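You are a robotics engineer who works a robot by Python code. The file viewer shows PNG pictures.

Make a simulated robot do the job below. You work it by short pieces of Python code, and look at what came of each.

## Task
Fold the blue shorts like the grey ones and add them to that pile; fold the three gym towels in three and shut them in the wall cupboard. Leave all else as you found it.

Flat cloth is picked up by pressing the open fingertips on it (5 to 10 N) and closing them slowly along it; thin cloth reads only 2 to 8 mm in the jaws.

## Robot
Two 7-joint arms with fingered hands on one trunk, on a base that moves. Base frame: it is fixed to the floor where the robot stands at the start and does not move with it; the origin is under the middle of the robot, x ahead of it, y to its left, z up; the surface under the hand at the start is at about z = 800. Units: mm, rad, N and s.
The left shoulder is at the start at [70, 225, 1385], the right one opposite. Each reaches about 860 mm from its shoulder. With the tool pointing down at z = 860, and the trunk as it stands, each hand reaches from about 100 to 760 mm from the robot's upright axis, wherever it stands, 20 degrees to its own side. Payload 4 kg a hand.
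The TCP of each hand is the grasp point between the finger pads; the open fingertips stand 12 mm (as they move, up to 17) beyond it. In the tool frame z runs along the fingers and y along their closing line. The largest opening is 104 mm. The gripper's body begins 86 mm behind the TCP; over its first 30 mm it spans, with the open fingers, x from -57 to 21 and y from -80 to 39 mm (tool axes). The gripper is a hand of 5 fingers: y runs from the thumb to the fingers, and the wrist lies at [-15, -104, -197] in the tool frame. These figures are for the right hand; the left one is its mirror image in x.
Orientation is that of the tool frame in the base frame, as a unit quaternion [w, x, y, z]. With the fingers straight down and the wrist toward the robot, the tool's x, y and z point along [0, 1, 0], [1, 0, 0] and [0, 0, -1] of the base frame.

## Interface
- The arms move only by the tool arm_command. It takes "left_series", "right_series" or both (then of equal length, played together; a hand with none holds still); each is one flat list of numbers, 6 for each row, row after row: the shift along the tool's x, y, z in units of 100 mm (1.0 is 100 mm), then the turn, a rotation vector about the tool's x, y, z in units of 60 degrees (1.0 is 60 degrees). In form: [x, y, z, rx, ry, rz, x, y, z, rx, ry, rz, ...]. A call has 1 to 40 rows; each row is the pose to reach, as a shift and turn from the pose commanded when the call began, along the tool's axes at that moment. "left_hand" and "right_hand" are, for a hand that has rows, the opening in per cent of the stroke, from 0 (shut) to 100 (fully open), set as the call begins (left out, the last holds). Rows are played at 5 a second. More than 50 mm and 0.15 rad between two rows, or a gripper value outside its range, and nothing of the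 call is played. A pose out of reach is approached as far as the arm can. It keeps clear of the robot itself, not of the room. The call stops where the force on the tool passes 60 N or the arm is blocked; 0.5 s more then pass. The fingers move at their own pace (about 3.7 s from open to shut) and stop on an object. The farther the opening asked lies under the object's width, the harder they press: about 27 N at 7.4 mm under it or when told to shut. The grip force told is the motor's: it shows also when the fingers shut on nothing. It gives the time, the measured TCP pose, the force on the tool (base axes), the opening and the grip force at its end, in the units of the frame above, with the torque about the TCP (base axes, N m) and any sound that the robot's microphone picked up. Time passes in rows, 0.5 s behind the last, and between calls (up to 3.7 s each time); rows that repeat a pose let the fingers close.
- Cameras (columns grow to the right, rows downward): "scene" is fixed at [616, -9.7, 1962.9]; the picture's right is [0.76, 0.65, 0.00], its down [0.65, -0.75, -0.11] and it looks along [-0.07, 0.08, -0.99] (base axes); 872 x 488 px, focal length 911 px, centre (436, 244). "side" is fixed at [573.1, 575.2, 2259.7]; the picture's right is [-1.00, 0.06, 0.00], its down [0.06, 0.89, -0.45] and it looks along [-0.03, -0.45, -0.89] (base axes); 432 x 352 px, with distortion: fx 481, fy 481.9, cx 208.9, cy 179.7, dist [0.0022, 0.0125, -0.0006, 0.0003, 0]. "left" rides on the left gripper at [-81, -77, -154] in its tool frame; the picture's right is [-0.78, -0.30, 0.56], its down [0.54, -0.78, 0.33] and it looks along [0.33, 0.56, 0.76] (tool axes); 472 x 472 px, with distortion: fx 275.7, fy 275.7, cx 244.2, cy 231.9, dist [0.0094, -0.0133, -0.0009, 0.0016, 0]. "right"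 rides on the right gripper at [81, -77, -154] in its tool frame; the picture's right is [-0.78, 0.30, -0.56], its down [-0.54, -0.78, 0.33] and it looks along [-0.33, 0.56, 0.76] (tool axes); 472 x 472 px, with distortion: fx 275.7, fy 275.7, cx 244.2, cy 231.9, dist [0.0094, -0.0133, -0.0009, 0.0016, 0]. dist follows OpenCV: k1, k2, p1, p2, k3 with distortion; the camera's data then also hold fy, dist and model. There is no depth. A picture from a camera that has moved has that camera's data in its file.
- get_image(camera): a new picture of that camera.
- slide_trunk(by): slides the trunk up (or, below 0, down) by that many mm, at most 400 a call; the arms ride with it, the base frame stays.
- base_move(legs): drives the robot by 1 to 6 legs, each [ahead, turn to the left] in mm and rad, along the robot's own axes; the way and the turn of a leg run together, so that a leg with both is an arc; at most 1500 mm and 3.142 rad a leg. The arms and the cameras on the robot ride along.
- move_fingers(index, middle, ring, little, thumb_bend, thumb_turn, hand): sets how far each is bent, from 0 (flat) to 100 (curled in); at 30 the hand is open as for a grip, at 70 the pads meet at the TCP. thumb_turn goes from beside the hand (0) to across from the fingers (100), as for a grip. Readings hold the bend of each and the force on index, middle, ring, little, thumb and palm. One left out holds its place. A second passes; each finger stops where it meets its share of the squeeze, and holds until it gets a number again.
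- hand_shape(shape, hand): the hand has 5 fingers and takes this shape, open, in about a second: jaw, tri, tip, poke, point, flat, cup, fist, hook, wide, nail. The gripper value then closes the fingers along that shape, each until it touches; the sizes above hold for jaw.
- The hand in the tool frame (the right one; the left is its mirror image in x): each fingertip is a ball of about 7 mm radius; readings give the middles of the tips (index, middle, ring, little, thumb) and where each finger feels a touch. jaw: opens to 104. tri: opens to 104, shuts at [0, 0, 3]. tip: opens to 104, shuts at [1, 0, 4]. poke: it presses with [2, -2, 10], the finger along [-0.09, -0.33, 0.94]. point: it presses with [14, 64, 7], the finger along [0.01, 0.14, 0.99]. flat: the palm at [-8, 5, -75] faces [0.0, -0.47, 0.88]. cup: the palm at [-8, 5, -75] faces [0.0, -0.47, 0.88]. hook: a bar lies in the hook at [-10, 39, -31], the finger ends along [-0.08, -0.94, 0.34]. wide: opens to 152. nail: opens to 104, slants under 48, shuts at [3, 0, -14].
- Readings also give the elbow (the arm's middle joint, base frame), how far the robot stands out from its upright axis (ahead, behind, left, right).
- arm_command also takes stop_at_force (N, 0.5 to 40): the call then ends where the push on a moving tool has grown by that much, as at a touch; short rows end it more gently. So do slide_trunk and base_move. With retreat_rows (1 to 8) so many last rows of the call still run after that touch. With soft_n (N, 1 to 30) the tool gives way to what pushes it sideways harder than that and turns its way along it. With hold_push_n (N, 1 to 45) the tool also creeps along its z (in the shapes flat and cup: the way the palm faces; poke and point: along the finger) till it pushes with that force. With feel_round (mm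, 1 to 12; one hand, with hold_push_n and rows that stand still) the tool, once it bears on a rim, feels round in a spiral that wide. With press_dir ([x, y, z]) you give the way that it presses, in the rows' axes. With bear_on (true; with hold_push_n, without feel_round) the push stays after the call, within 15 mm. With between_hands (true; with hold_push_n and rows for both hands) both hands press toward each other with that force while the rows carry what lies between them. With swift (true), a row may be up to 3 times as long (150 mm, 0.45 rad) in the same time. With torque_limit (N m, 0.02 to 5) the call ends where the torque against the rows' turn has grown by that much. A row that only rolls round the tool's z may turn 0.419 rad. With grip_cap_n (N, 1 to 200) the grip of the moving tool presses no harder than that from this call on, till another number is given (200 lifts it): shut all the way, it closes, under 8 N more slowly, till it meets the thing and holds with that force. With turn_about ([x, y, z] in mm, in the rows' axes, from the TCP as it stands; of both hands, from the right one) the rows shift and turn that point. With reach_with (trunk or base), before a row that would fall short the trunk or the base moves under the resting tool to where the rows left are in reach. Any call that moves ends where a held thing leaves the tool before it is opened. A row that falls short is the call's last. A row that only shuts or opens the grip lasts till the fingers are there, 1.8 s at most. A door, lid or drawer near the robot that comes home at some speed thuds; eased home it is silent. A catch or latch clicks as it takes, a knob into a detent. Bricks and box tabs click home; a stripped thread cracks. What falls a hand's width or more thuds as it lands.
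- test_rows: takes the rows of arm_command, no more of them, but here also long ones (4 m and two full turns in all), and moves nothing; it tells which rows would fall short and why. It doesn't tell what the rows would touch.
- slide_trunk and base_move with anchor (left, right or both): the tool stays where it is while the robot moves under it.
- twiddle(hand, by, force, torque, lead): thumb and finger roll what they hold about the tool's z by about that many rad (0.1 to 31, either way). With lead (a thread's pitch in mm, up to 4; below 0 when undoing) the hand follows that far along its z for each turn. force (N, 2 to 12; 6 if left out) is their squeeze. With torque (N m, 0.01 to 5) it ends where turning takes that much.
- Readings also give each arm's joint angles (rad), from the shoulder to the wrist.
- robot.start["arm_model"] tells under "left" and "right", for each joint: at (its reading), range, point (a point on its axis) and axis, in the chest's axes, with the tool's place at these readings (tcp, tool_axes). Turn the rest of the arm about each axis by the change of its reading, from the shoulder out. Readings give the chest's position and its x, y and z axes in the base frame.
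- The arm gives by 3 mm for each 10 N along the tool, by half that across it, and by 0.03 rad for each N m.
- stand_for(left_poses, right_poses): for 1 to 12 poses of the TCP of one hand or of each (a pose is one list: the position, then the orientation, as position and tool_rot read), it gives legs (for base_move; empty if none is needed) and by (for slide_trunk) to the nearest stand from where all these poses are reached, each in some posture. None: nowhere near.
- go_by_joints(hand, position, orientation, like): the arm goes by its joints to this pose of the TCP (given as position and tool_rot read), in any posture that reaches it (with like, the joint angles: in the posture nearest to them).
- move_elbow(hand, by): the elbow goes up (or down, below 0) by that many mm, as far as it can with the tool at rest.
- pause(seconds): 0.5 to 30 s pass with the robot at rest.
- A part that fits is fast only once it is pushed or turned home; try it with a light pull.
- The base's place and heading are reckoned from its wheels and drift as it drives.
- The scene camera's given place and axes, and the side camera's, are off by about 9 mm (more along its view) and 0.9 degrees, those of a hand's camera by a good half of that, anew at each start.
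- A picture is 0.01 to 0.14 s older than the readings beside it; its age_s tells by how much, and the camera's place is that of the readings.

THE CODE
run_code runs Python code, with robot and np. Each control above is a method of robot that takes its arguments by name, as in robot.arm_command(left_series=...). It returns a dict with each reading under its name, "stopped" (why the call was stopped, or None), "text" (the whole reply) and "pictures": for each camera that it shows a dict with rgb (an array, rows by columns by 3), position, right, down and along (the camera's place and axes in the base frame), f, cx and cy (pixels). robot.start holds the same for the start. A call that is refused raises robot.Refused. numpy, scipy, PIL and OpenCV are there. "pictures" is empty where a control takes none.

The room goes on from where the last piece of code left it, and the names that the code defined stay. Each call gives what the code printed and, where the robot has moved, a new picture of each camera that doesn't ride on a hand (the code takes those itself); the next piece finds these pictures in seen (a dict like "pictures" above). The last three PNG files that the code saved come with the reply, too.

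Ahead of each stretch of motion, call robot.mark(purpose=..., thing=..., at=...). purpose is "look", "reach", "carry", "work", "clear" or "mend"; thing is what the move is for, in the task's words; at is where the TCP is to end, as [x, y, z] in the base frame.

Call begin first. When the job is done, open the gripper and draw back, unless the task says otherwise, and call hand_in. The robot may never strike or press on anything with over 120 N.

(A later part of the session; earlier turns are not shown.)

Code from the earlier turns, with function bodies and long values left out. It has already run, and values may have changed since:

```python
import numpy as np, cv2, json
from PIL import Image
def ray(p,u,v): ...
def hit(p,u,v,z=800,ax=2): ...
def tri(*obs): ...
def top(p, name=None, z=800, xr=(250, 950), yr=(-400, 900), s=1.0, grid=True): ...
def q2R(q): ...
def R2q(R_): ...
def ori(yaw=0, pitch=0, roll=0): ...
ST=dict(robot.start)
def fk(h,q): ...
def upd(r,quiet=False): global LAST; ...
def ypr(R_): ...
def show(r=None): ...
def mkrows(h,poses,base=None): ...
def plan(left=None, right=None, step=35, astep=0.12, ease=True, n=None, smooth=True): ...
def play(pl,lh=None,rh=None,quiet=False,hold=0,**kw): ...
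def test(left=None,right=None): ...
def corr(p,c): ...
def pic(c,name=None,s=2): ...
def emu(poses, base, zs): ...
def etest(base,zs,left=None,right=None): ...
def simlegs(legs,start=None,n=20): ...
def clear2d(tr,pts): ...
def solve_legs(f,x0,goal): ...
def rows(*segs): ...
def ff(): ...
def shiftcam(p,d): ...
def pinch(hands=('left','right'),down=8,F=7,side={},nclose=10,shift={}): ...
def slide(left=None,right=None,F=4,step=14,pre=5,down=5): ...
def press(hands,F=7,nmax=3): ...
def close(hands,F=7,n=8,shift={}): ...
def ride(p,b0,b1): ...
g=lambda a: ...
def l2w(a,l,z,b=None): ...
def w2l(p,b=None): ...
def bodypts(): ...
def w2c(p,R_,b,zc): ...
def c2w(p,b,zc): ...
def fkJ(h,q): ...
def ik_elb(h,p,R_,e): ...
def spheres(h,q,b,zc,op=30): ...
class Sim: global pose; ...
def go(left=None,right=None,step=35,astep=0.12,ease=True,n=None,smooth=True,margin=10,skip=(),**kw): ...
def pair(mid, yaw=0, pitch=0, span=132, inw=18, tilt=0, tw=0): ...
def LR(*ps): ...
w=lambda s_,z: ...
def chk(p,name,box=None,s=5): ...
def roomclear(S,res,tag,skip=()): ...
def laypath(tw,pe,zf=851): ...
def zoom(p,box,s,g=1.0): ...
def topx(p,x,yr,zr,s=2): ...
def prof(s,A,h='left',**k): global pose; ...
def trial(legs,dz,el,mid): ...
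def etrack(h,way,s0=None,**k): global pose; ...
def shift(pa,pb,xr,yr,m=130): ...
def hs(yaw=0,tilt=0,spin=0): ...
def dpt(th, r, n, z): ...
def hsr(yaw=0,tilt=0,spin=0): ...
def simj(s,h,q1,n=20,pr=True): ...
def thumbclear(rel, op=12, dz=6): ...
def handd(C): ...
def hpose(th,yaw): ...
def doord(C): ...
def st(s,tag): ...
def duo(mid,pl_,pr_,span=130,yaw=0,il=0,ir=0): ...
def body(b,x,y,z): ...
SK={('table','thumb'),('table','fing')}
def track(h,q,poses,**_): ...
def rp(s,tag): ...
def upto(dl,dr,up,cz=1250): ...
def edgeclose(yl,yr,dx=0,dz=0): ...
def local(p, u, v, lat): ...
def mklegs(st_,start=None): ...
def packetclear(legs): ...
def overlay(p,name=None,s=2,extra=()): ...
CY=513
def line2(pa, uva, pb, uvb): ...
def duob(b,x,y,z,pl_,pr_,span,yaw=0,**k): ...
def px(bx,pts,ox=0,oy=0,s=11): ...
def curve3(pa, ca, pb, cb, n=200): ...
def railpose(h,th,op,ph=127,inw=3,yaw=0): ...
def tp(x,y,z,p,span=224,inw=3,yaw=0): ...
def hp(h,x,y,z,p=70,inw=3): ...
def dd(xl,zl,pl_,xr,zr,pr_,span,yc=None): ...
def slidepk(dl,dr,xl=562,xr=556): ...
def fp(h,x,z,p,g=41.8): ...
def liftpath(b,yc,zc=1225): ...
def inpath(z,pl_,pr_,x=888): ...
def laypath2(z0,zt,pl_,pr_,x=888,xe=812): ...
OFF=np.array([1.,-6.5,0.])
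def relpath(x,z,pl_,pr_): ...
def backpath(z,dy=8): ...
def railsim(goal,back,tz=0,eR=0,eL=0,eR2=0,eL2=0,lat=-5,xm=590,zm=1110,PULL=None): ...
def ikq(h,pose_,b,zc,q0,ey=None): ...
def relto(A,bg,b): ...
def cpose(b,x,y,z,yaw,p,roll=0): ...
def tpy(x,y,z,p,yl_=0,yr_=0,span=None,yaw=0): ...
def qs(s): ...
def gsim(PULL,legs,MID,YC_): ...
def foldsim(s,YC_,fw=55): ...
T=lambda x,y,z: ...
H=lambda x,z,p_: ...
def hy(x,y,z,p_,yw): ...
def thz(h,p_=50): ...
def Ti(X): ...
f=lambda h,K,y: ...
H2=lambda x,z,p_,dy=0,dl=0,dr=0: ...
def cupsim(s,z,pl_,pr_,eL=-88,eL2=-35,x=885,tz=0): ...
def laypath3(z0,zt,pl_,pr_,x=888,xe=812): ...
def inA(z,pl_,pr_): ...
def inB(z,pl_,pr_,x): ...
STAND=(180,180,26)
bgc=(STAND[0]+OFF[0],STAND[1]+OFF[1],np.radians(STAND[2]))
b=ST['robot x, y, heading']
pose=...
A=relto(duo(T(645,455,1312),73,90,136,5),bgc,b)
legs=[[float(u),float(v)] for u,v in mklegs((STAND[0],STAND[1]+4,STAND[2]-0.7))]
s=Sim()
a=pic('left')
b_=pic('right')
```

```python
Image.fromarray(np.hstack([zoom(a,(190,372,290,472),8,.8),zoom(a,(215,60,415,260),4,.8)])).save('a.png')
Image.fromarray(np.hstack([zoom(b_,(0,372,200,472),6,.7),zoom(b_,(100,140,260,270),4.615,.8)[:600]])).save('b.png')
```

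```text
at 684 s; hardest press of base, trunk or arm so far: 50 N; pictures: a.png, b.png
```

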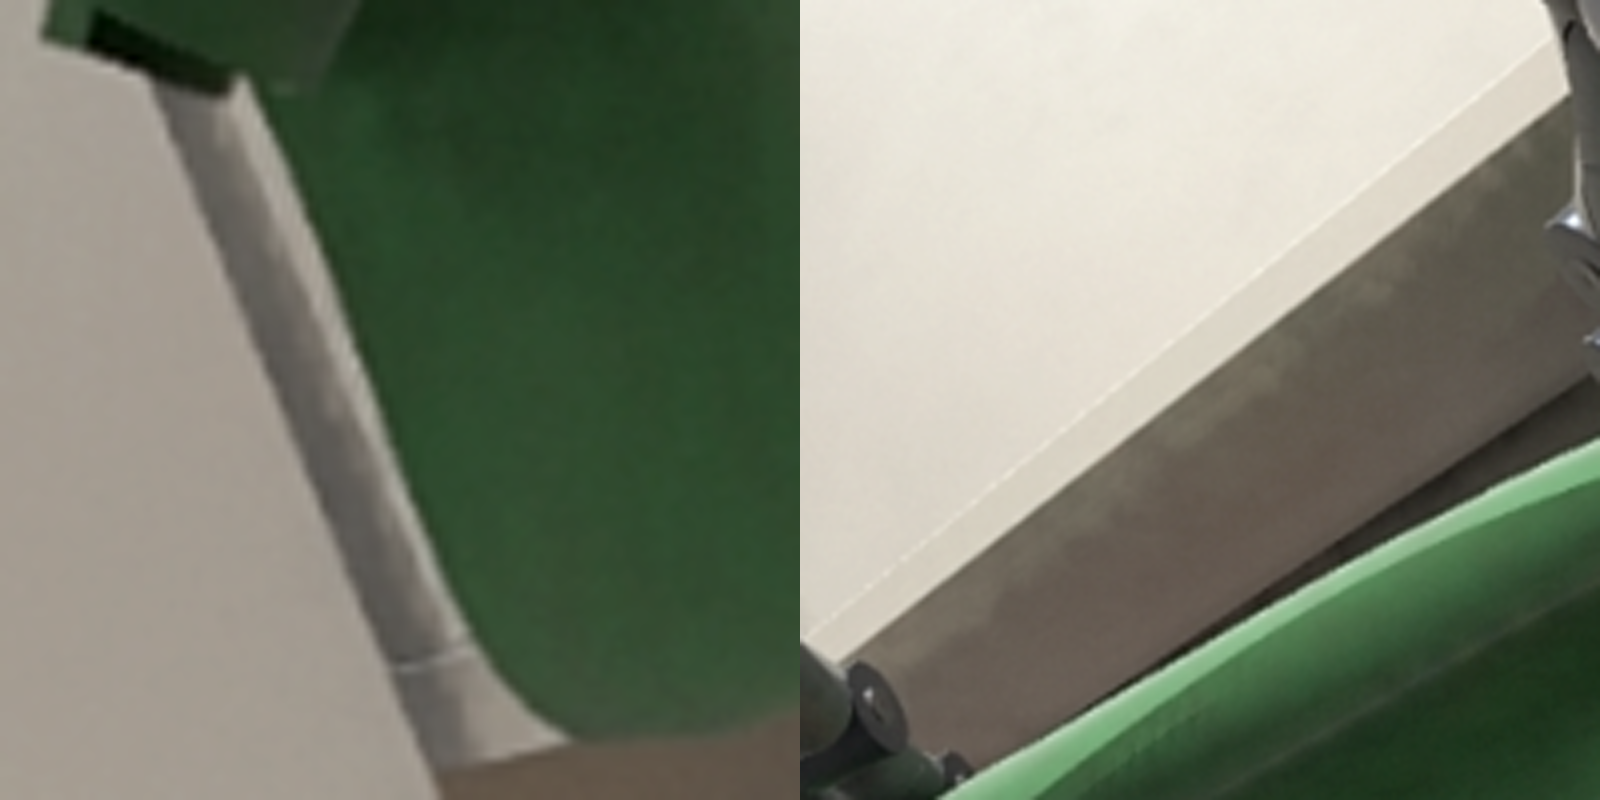

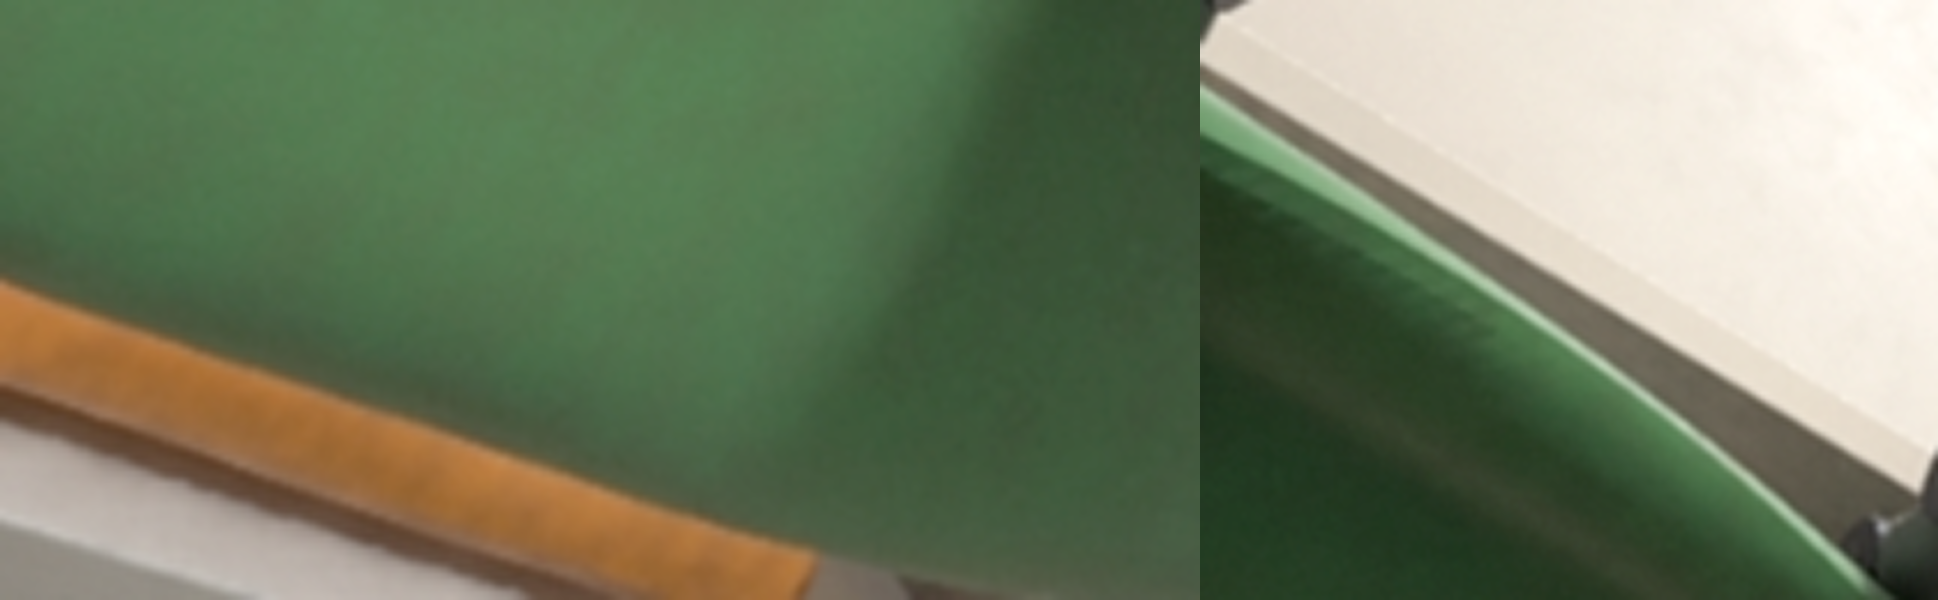

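```python
la=px((215,60),[(845,660),(1200,382),(1568,92)],ox=800,s=4);lb=px((100,140),[(1205,65),(1560,280),(1918,492)],ox=1200,s=4.615)
print('ceil front edge',line2(a,la,b_,lb))
for x in(735,740,745):
    print(x,'L',[hit(a,*u,x,0).round().tolist() for u in la],'R',[hit(b_,*u,x,0).round().tolist() for u in lb])
    print('  left inner edge',[hit(a,*u,x,0).round().tolist() for u in px((190,372),[(228,110),(340,400),(447,655),(500,755)],s=8)],'floor front',[hit(b_,*u,x,0).round().tolist() for u in px((0,372),[(0,517),(250,597)],s=6)])
print('orange right end',[hit(b_,*px((0,372),[(812,570)],s=6)[0],x,0).round().tolist() for x in(765,772,780)])
print('ceil back edge',[hit(a,*u,1398).round().tolist() for u in px((215,60),[(1100,700),(1588,378)],ox=800,s=4)])
print('packet bottom',curve3(a,[(370,443),(420,432),(470,420)],b_,[(0,417),(60,441),(135,463),(170,470)]))
print([local(a,u/2,v/2,l).tolist() for u,v,l in[(530,930,130),(530,930,135)]])
```

```text
ceil front edge (array([ 745.1, 1404. ]), array([-0.4, -0.1,  0.5, -0.3, -0.3,  0.6]))
735 L [[735.0, 556.0, 1399.0], [735.0, 436.0, 1400.0], [735.0, 345.0, 1400.0]] R [[735.0, 524.0, 1397.0], [735.0, 441.0, 1397.0], [735.0, 342.0, 1398.0]]
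  left inner edge [[735.0, 658.0, 1250.0], [735.0, 659.0, 1212.0], [735.0, 659.0, 1180.0], [735.0, 657.0, 1168.0]] floor front [[735.0, 454.0, 1174.0], [735.0, 429.0, 1174.0]]
740 L [[740.0, 558.0, 1401.0], [740.0, 436.0, 1402.0], [740.0, 344.0, 1402.0]] R [[740.0, 526.0, 1400.0], [740.0, 441.0, 1400.0], [740.0, 340.0, 1401.0]]
  left inner edge [[740.0, 662.0, 1249.0], [740.0, 664.0, 1210.0], [740.0, 664.0, 1178.0], [740.0, 662.0, 1165.0]] floor front [[740.0, 454.0, 1173.0], [740.0, 429.0, 1173.0]]
745 L [[745.0, 561.0, 1404.0], [745.0, 436.0, 1404.0], [745.0, 342.0, 1404.0]] R [[745.0, 528.0, 1404.0], [745.0, 441.0, 1404.0], [745.0, 338.0, 1405.0]]
  left inner edge [[745.0, 667.0, 1249.0], [745.0, 668.0, 1209.0], [745.0, 668.0, 1176.0], [745.0, 666.0, 1163.0]] floor front [[745.0, 454.0, 1172.0], [745.0, 428.0, 1172.0]]
orange right end [[765.0, 366.0, 1184.0], [772.0, 364.0, 1182.0], [780.0, 362.0, 1181.0]]
ceil back edge [[942.0, 561.0, 1398.0], [947.0, 340.0, 1398.0]]
packet bottom [(array([ 592.3,  460.9, 1223.5]), [9.5, 9.5]), (array([ 633.2,  458.8, 1210.1]), [1.0, 1.0]), (array([ 638.9,  438.5, 1207.4]), [0.0, 0.0])]
[[19.0, 130.0, -110.0], [26.0, 135.0, -113.0]]
at 684 s; hardest press of base, trunk or arm so far: 50 N; pictures: none, as the robot has not moved
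```

```python
OFF[:]=[5,-15.5,0];DEL=0;YW=-0.6
Z0=1335
upd(robot.move_elbow(hand='left',by=-42),True);print(ST['left_elbow'])
IN=[duo(T(662,500,1330),75,92,136,1),duo(T(702,CY,Z0),76,93,136,YW),duo(T(775,CY,Z0+1),76,93,136,YW),duo(T(880,CY,Z0),76,93,136,YW)]
s=Sim();s.skip=SK;s.op={'left':0,'right':0};prof(s,LR(*IN),step=22);rp(s,'in');qs(s)
r=play(plan(**LR(*IN[:2]),step=20))
print(ST['left_joint angles'],ST['right_joint angles'])
a=pic('left');b_=pic('right')
Image.fromarray(np.hstack([overlay(a),overlay(b_)])).save('a.png')
s=Sim();s.skip=SK;s.op={'left':0,'right':0};prof(s,LR(*IN[2:]),step=22);rp(s,'in');qs(s)
```

```text
[342.0, 525.0, 971.0]
  elb y [549, 575, 584, 579, 573, 569, 567, 568] q6 [-1.02, -0.91, -0.79, -0.7, -0.61, -0.51, -0.4, -0.32]
   in {'cfloor': (23, 'r14', 'fore'), 'cceil': (10, 'l11', 'palm'), 'cright': (25, 'r14', 'fore'), 'stack': (12, 'r14', 'wrist')} L [ 424.  553. 1093.] R [ 619.  142. 1095.] q4 1.2 1.23 q6 -0.32 -1.14 []
      q [ 1.15  0.08 -0.32  1.2   0.72 -0.32 -0.24] [ 1.18 -0.   -0.86  1.23 -1.27 -1.14  1.32]
t 689.0 stopped: None base [186.5, 170.0, 0.44] chest z 1211.1
  left [707.4, 565.6, 1335.3] ypr [-0.4 76.   0. ] F [-0.9, 2.0, 3.6] open 0.0 grip 26.8 elb [341.0, 583.0, 1010.0]
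  right [706.2, 429.1, 1334.7] ypr [-0.8 92.6  0. ] F [-0.6, 1.2, -1.1] open 0.0 grip 27.1 elb [611.0, 149.0, 1096.0]
  extra {"left joints allow a turn about the tool's z of": [5.236, -0.524], "right joints allow a turn about the tool's z of": [0.873, -3.84], 'hardest press of base, trunk or arm so far': '50 N', 'stops so far': 2}
[0.833, 0.246, -0.145, 1.953, 0.552, -0.721, 0.054] [1.189, -0.007, -1.152, 1.7, -1.157, -1.588, 0.969]
  elb y [597, 590, 584, 580, 578] q6 [-0.71, -0.63, -0.54, -0.44, -0.32]
   in {'cfloor': (22, 'r9', 'fore'), 'cceil': (10, 'l6', 'palm'), 'cright': (20, 'r9', 'fore'), 'stack': (12, 'r9', 'wrist')} L [ 420.  562. 1097.] R [ 639.  125. 1129.] q4 1.2 1.23 q6 -0.29 -1.28 []
      q [ 1.16  0.12 -0.38  1.2   0.68 -0.29 -0.14] [ 1.29  0.08 -1.07  1.23 -1.1  -1.28  1.38]
at 689 s; hardest press of base, trunk or arm so far: 50 N; pictures: scene, side, a.png
```

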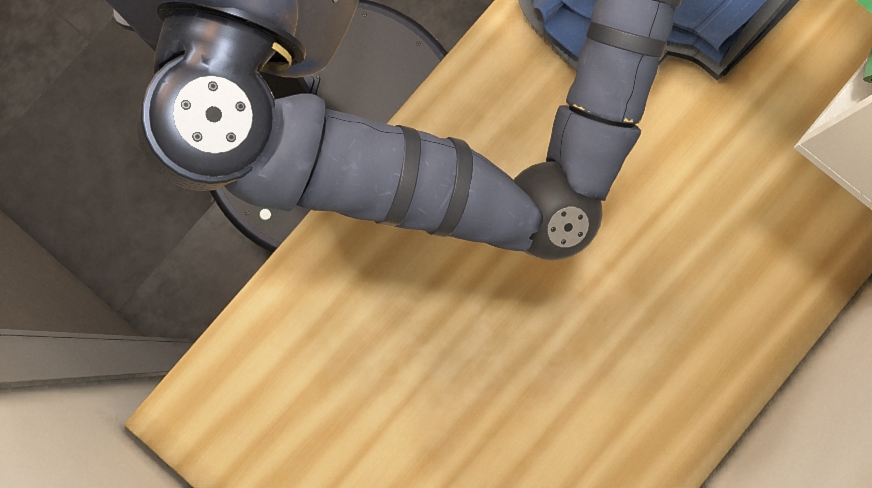

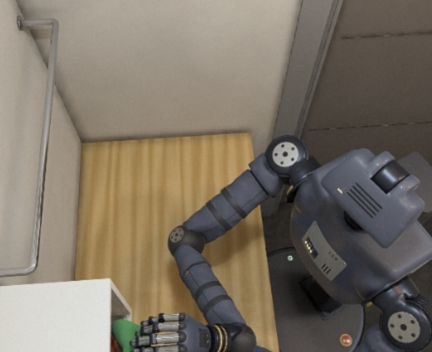

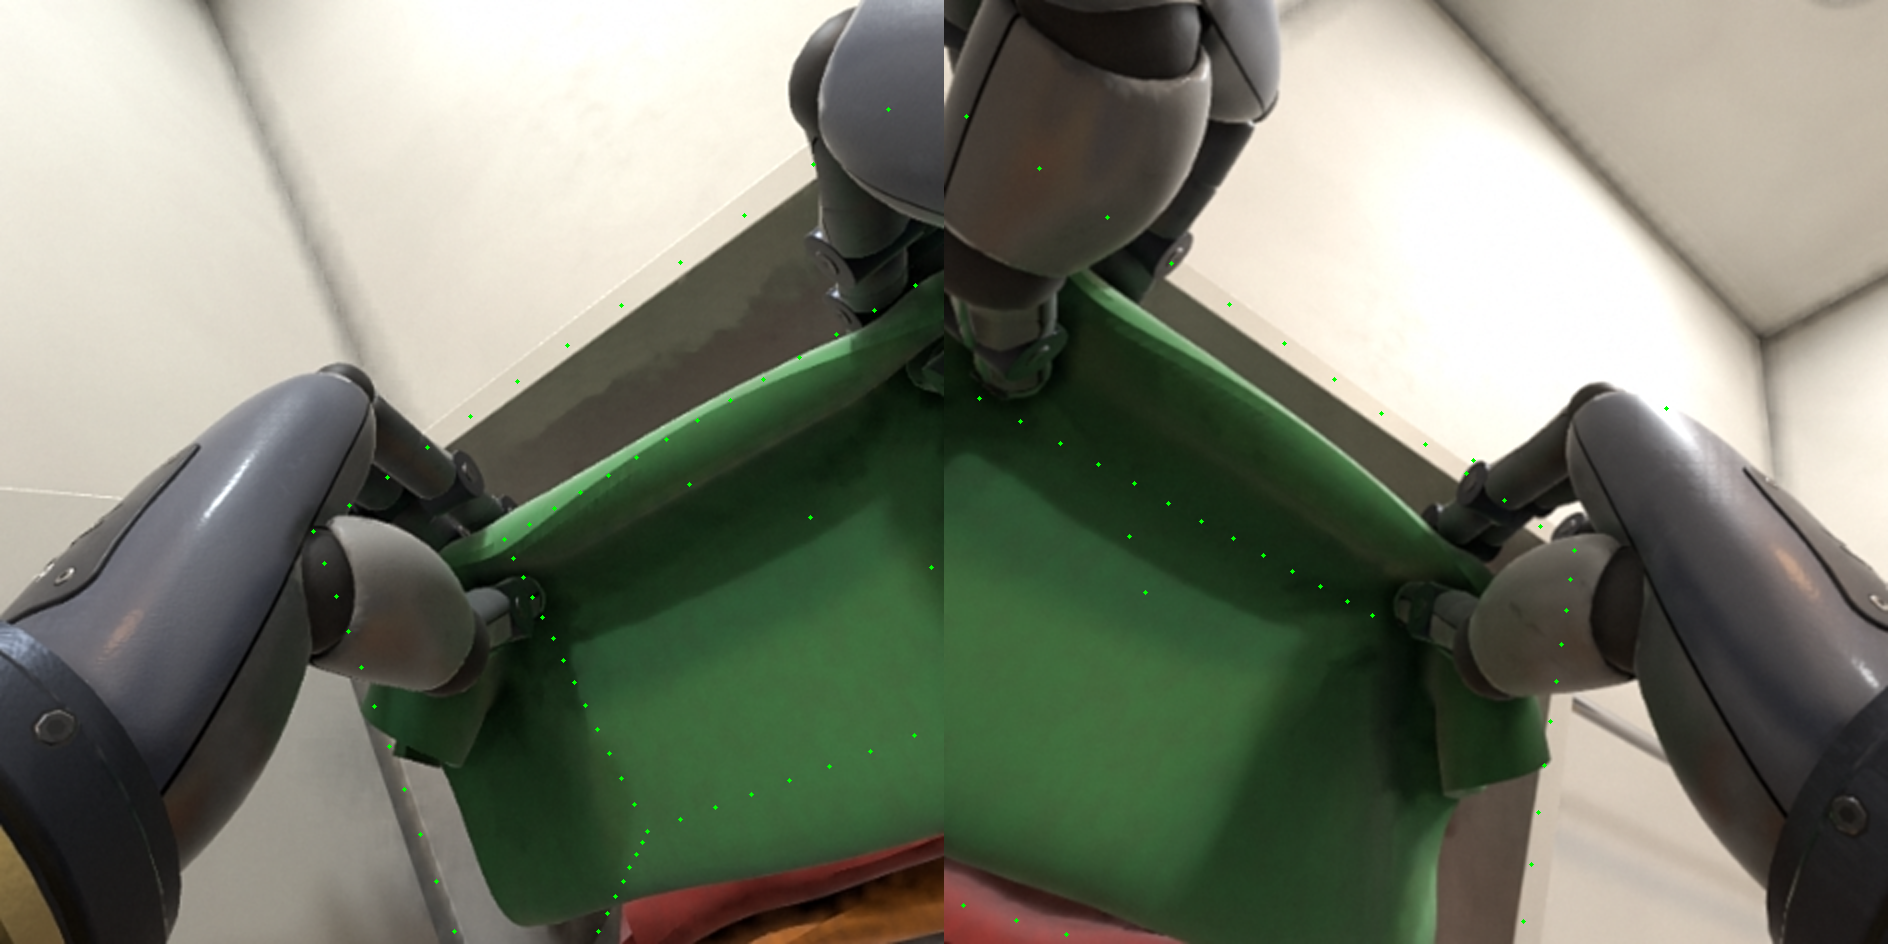

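```python
r=play(plan(**LR(*IN[2:]),step=18))
print(ST['left_joint angles'],ST['right_joint angles'])
a=pic('left');b_=pic('right')
Image.fromarray(np.hstack([overlay(a),overlay(b_)])).save('a.png')
s=Sim();s.skip=SK;s.op={'left':0,'right':0};prof(s,laypath3(1335,1215,76,93,880,808),step=16);rp(s,'lay');qs(s)
```

```text
t 694.0 stopped: None base [186.5, 170.0, 0.44] chest z 1211.2
  left [885.8, 564.7, 1335.5] ypr [-1.  75.9 -0. ] F [-0.2, 2.0, 3.6] open 0.0 grip 26.8 elb [411.0, 577.0, 1109.0]
  right [884.2, 430.4, 1336.5] ypr [-0.5 93.1  0.1] F [-1.0, 1.6, 0.1] open 0.0 grip 27.1 elb [634.0, 126.0, 1130.0]
  extra {"left joints allow a turn about the tool's z of": [0.175, -0.349], "right joints allow a turn about the tool's z of": [0.873, -3.665], 'hardest press of base, trunk or arm so far': '50 N', 'stops so far': 2}
[1.199, 0.157, -0.478, 1.175, 0.614, -0.244, 0.024] [1.293, 0.084, -1.07, 1.223, -1.096, -1.267, 1.395]
  elb y [592, 595, 608, 620, 625] q6 [-0.3, -0.51, -0.76, -0.96, -1.11]
   lay {'cdoor': (6, 'l8', 'fore'), 'cfloor': (25, 'r0', 'fore'), 'cceil': (14, 'l0', 'palm'), 'cright': (23, 'r0', 'fore'), 'stack': (8, 'r8', 'tip')} L [ 392.  610. 1113.] R [ 606.  161. 1091.] q4 1.46 1.53 q6 -1.11 -1.65 []
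      q [ 1.2   0.29 -0.48  1.46  0.66 -1.11  0.15] [ 1.16 -0.07 -0.86  1.53 -0.66 -1.65  0.92]
at 694 s; hardest press of base, trunk or arm so far: 50 N; pictures: scene, side, a.png
```

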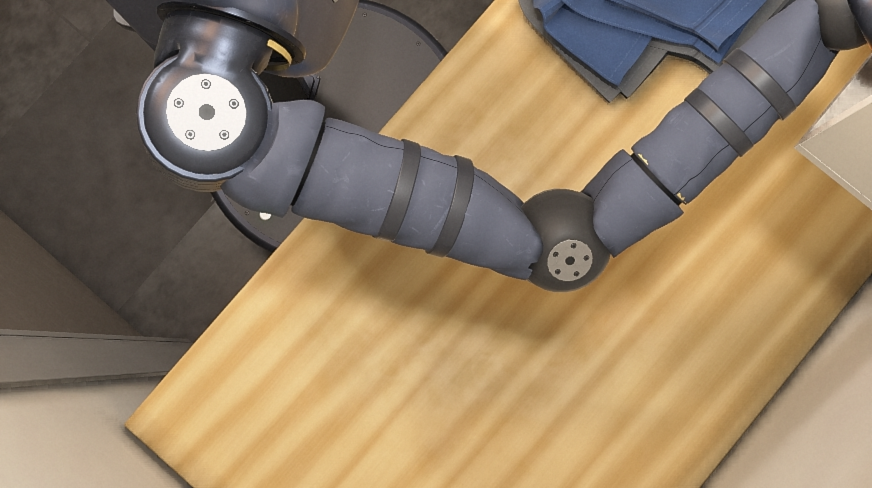

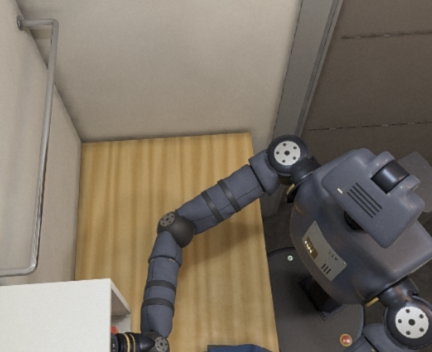

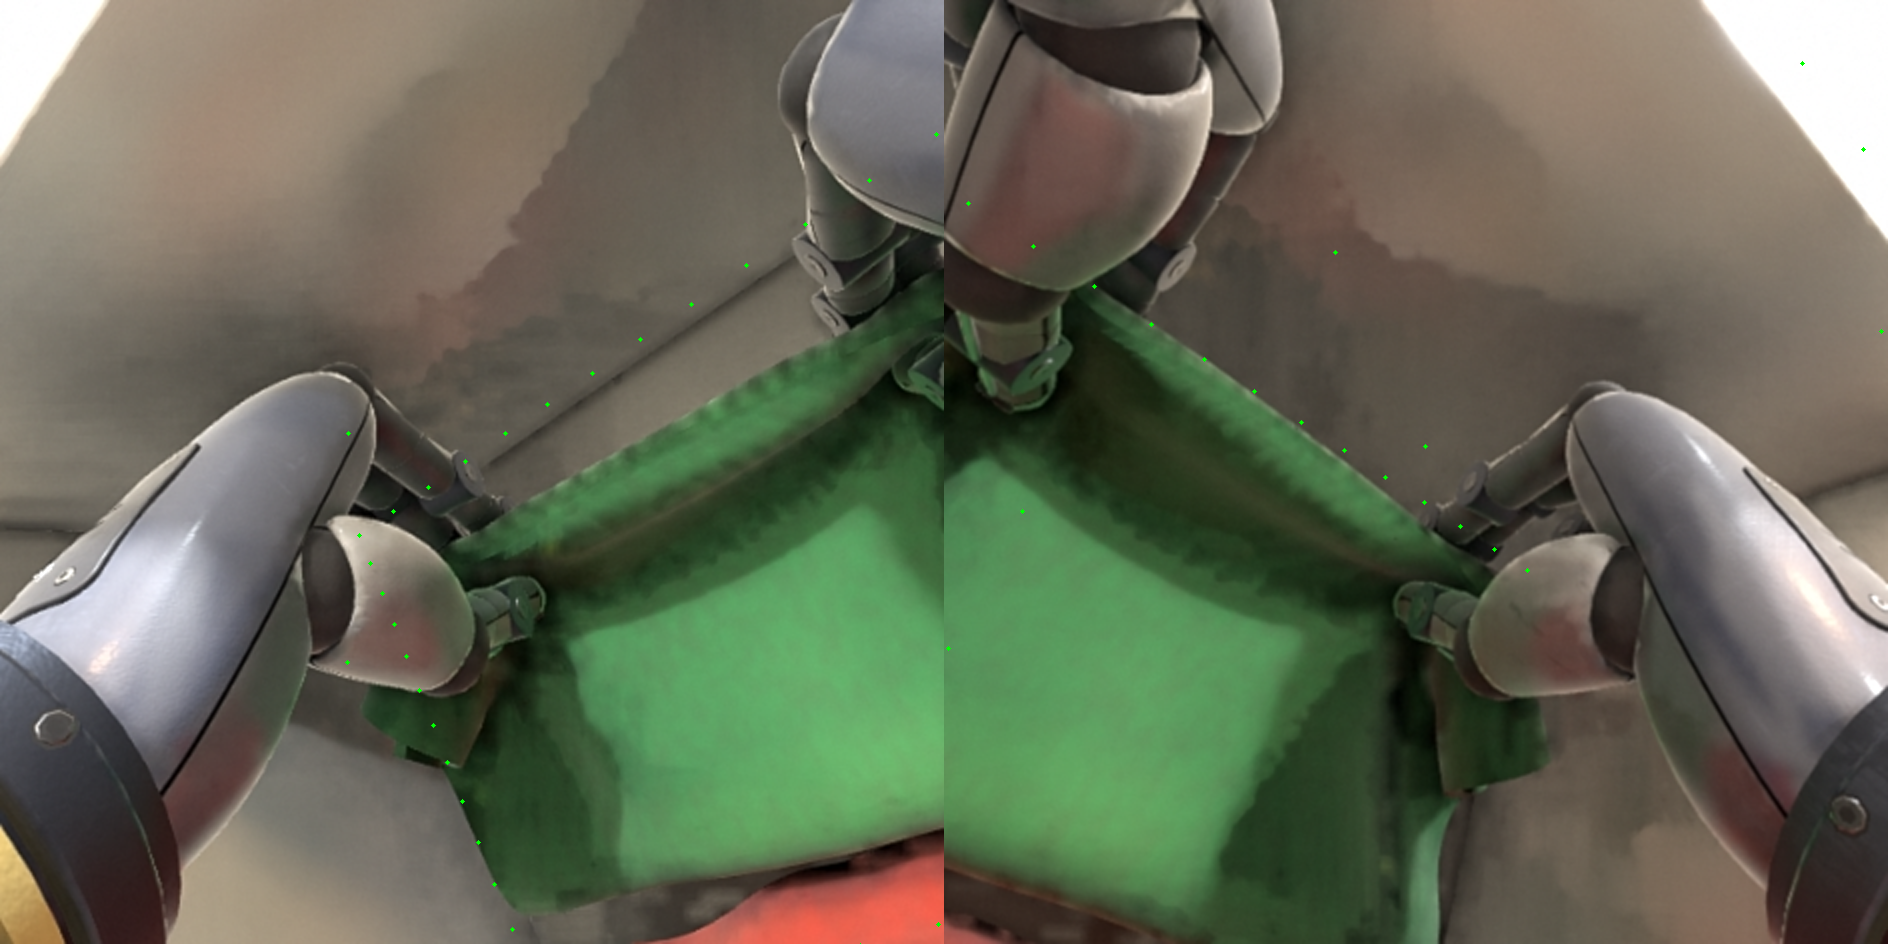

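```python
for z in(1210,1218): print('red far',z,[(hit(a,u/2,v/2,z)-OFF).round().tolist() for u,v in[(650,942),(760,890),(860,852),(940,830)]],(hit(b_,10,468,z)-OFF).round())
print([( (X-OFF).round(),e) for X,e in curve3(a,[(400,430),(435,422),(470,413)],b_,[(0,432),(50,450),(100,468)])])
for z in(1224,1230): print('green bottom',z,[(hit(a,u/2,v/2,z)-OFF).round().tolist() for u,v in[(530,912),(700,882),(940,826)]],[(hit(b_,u,v,z)-OFF).round().tolist() for u,v in[(0,432),(100,468)]])
s=Sim();s.skip=SK;s.op={'left':0,'right':0};s.elbow('left',-30);rp(s,'e');prof(s,laypath3(1335,1215,76,93,880,808),step=16);rp(s,'lay');qs(s)
```

```text
red far 1210 [[916.0, 606.0, 1210.0], [928.0, 568.0, 1210.0], [932.0, 534.0, 1210.0], [930.0, 510.0, 1210.0]] [ 926.  514. 1210.]
red far 1218 [[898.0, 597.0, 1218.0], [908.0, 562.0, 1218.0], [912.0, 532.0, 1218.0], [911.0, 510.0, 1218.0]] [ 885.  518. 1218.]
[(array([ 865.,  533., 1234.]), [6.5, 6.5]), (array([ 896.,  526., 1226.]), [0.0, 0.0]), (array([ 896.,  509., 1225.]), [0.0, 0.0])]
green bottom 1224 [[928.0, 653.0, 1224.0], [910.0, 578.0, 1224.0], [898.0, 509.0, 1224.0]] [[909.0, 528.0, 1224.0], [892.0, 484.0, 1224.0]]
green bottom 1230 [[911.0, 642.0, 1230.0], [894.0, 572.0, 1230.0], [883.0, 509.0, 1230.0]] [[865.0, 528.0, 1230.0], [852.0, 495.0, 1230.0]]
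   e {'cfloor': (19, 'rE', 'fore'), 'cceil': (10, 'lE', 'palm'), 'cright': (15, 'rE', 'fore'), 'stack': (10, 'rE', 'wrist')} L [ 441.  508. 1086.] R [ 640.  123. 1130.] q4 1.2 1.22 q6 -0.45 -1.27 []
  elb y [520, 512, 515, 523, 529] q6 [-0.48, -0.68, -0.94, -1.15, -1.3]
   lay {'cfloor': (25, 'r0', 'fore'), 'cceil': (14, 'l0', 'palm'), 'cright': (23, 'r0', 'fore'), 'stack': (8, 'r8', 'tip')} L [ 438.  514. 1083.] R [ 606.  161. 1091.] q4 1.46 1.53 q6 -1.3 -1.65 []
      q [ 1.11 -0.06 -0.03  1.46  0.37 -1.3  -0.2 ] [ 1.16 -0.07 -0.86  1.53 -0.66 -1.65  0.92]
at 694 s; hardest press of base, trunk or arm so far: 50 N; pictures: none, as the robot has not moved
```

```python
LAYG=LR(duo(T(887,CY,1316),70,87,136,YW),duo(T(858,CY,1288),58,75,136,YW),duo(T(824,CY,1258),46,63,136,YW),duo(T(809,CY,1243),38,55,136,YW))
upd(robot.move_elbow(hand='left',by=-24),True);print(ST['left_elbow'],ST['left_joint angles'])
s=Sim();s.skip=SK;s.op={'left':0,'right':0};prof(s,LAYG,step=15);rp(s,'lay');qs(s)
r=go(**LAYG,skip=SK,step=15,margin=2)
print(ST['left_joint angles'],ST['right_joint angles'])
a=pic('left');b_=pic('right')
Image.fromarray(np.hstack([overlay(a),overlay(b_)])).save('a.png')
```

```text
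[435.0, 515.0, 1089.0] [1.134, -0.065, -0.106, 1.171, 0.817, -0.415, -0.564]
  elb y [527, 522, 524, 531, 539] q6 [-0.46, -0.62, -0.86, -1.05, -1.24]
   lay {'cfloor': (22, 'r0', 'fore'), 'cceil': (14, 'l0', 'palm'), 'cright': (20, 'r0', 'fore'), 'stack': (9, 'r9', 'tip')} L [ 434.  526. 1085.] R [ 605.  163. 1092.] q4 1.45 1.52 q6 -1.28 -1.65 []
      q [ 1.12 -0.02 -0.07  1.45  0.42 -1.28 -0.18] [ 1.16 -0.08 -0.86  1.52 -0.67 -1.65  0.92]
t 698.2 stopped: None base [186.5, 170.0, 0.44] chest z 1209.7
  left [814.2, 566.2, 1243.4] ypr [-0.3 38.2 -0.3] F [-0.4, 0.1, 3.9] open 0.0 grip 27.4 elb [397.0, 598.0, 1109.0]
  right [813.8, 430.0, 1243.3] ypr [-0.6 55.4 -0.4] F [0.6, -0.6, 0.3] open 0.0 grip 26.8 elb [612.0, 155.0, 1104.0]
  extra {"left joints allow a turn about the tool's z of": [1.396, -1.047], "right joints allow a turn about the tool's z of": [0.873, -3.316], 'hardest press of base, trunk or arm so far': '50 N', 'stops so far': 2}
[1.197, 0.232, -0.419, 1.428, 0.627, -1.122, 0.103] [1.208, -0.028, -0.915, 1.52, -0.602, -1.672, 0.963]
at 698 s; hardest press of base, trunk or arm so far: 50 N; pictures: scene, side, a.png
```

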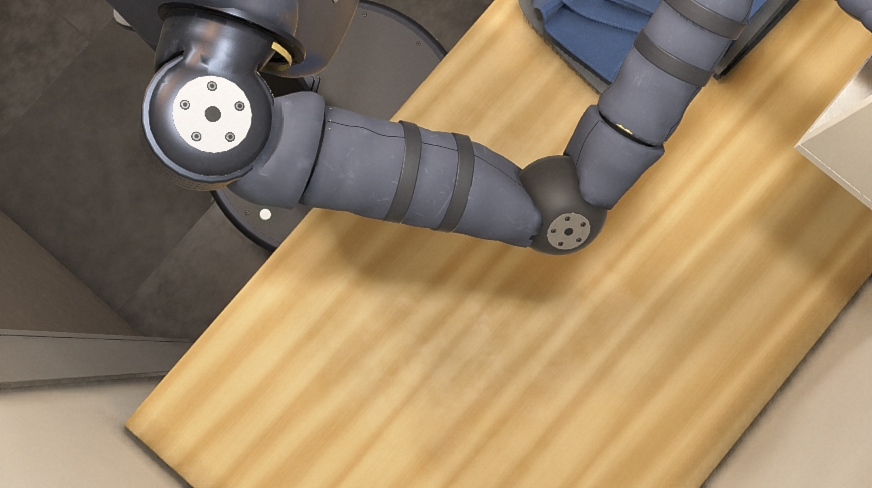

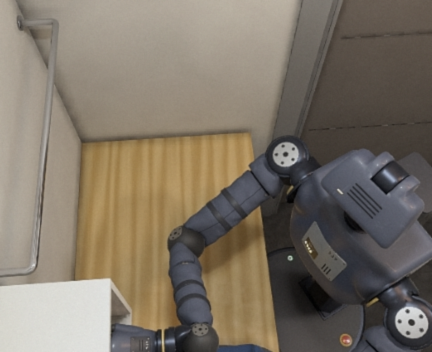

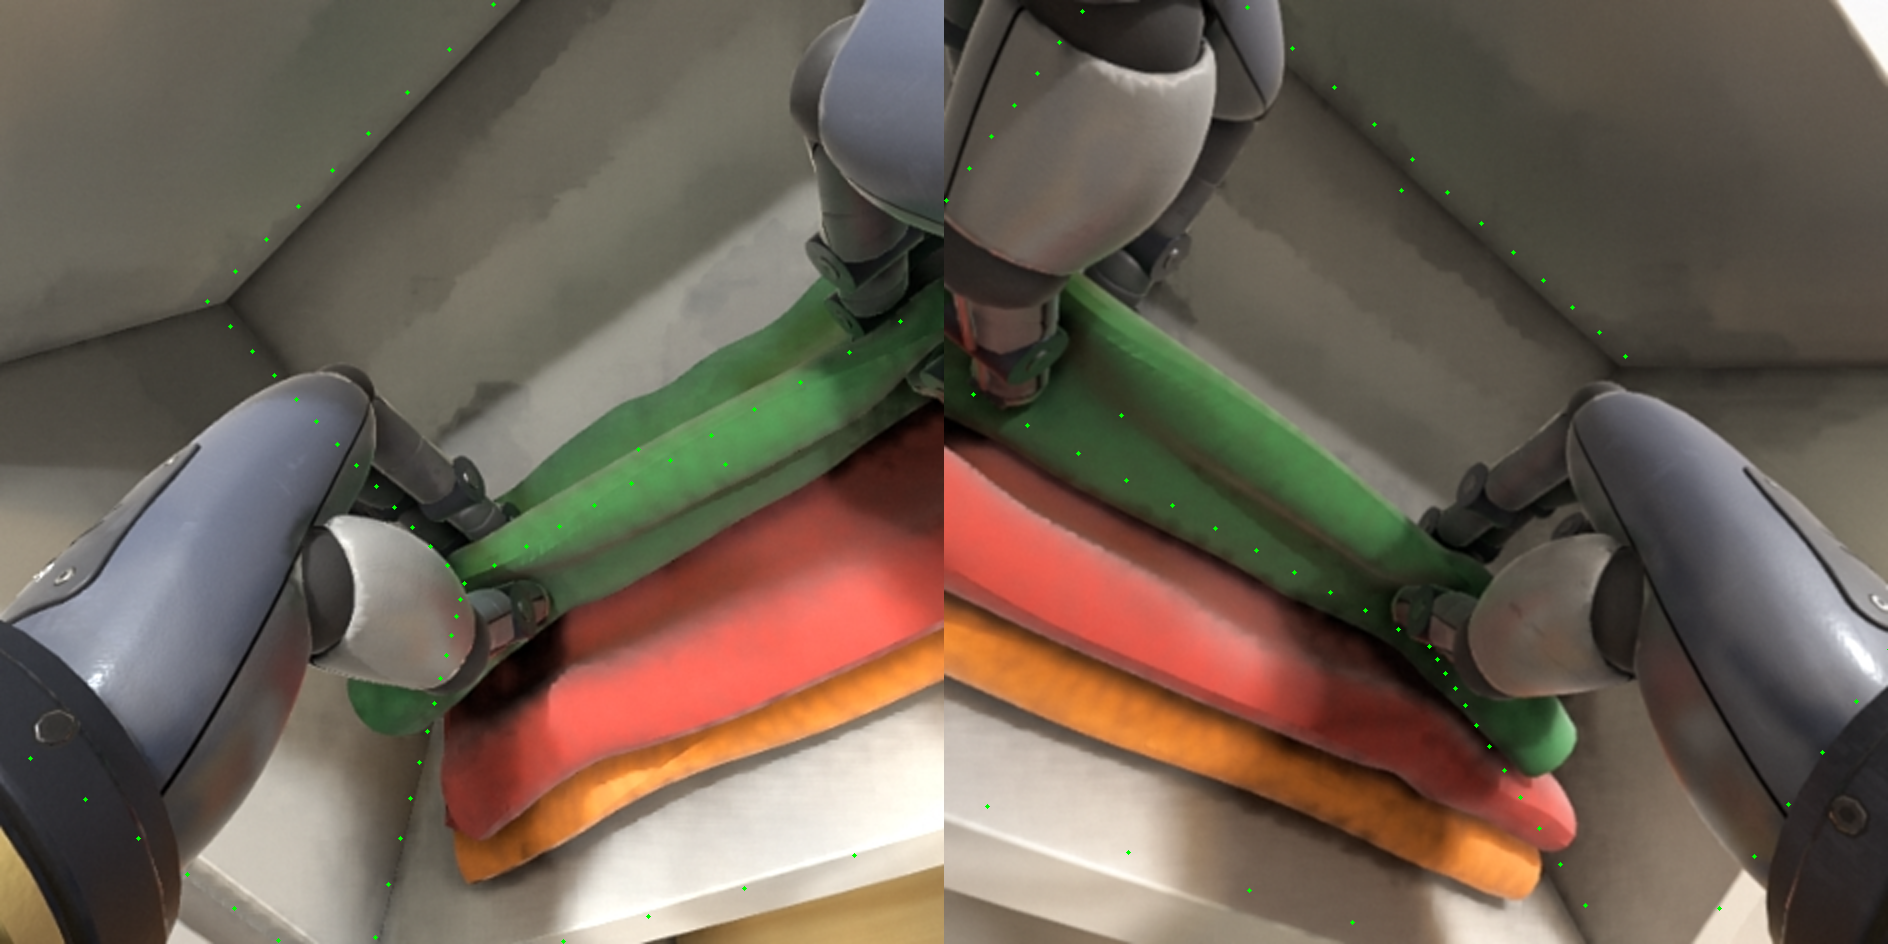

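```python
def relpath(x,z,pl_,pr_):
    W=[duo(T(x,CY,z+dz),pl_,pr_,136,YW) for dz in(1,2.5,4,5)]
    return {'left':[w[0] for w in W],'right':[w[1] for w in W]}
def backpath(z,dy=8): return LR(duo(T(782,CY-1,z+7),38,55,136,YW),duo(T(745,CY-dy,z+11),39,56,136,YW))
robot.mark(purpose='clear',thing='green gym towel',at=[745,505,1254])
upd(robot.move_elbow(hand='left',by=-24),True);print(ST['left_elbow'])
pl1=relpath(809,1243,38,55);old=pose;pose=lambda h_:pl1[h_][-1]
try: pl2=plan(**backpath(1243),step=16)
finally: pose=old
pl={h:pl1[h]+pl2[h] for h in pl1}
s=Sim();s.skip=SK;s.op={'left':28,'right':28};s.play(pl);rp(s,'out')
r=play(pl,lh=27,rh=27)
a=pic('left');b_=pic('right');SH3=(a,b_)
Image.fromarray(np.hstack([zoom(a,(0,0,472,472),2,.8),zoom(b_,(0,0,472,472),2,.8)])).save('a.png')
s=Sim();s.skip=SK;s.base([[-200,0]]);rp(s,'rev')
```

```text
[422.0, 544.0, 1089.0]
   out {'stack': (-2, 'r0', 'tip')} L [ 408.  554. 1064.] R [ 589.  177. 1080.] q4 1.73 1.69 q6 -1.41 -1.79 []
t 701.4 stopped: None base [186.5, 170.0, 0.44] chest z 1209.9
  left [750.7, 558.0, 1253.6] ypr [-0.4 39.3  0.4] F [-0.5, 2.2, 1.6] open 28.9 grip 0.0 elb [377.0, 606.0, 1081.0]
  right [748.6, 421.5, 1253.3] ypr [-0.7 56.   0. ] F [0.5, -0.2, 0.2] open 30.0 grip 0.0 elb [615.0, 158.0, 1118.0]
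  extra {"left joints allow a turn about the tool's z of": [2.793, -1.047], "right joints allow a turn about the tool's z of": [0.698, -4.014], 'hardest press of base, trunk or arm so far': '50 N', 'stops so far': 2}
   rev {'cdoor': (18, 'lB0', 'fore'), 'cright': (26, 'rB1', 'fing'), 'stack': (22, 'rB0', 'tip')} L [ 202.  518. 1081.] R [ 440.   70. 1118.] q4 1.71 1.69 q6 -1.29 -1.9 []
at 701 s; hardest press of base, trunk or arm so far: 50 N; pictures: scene, side, a.png
```

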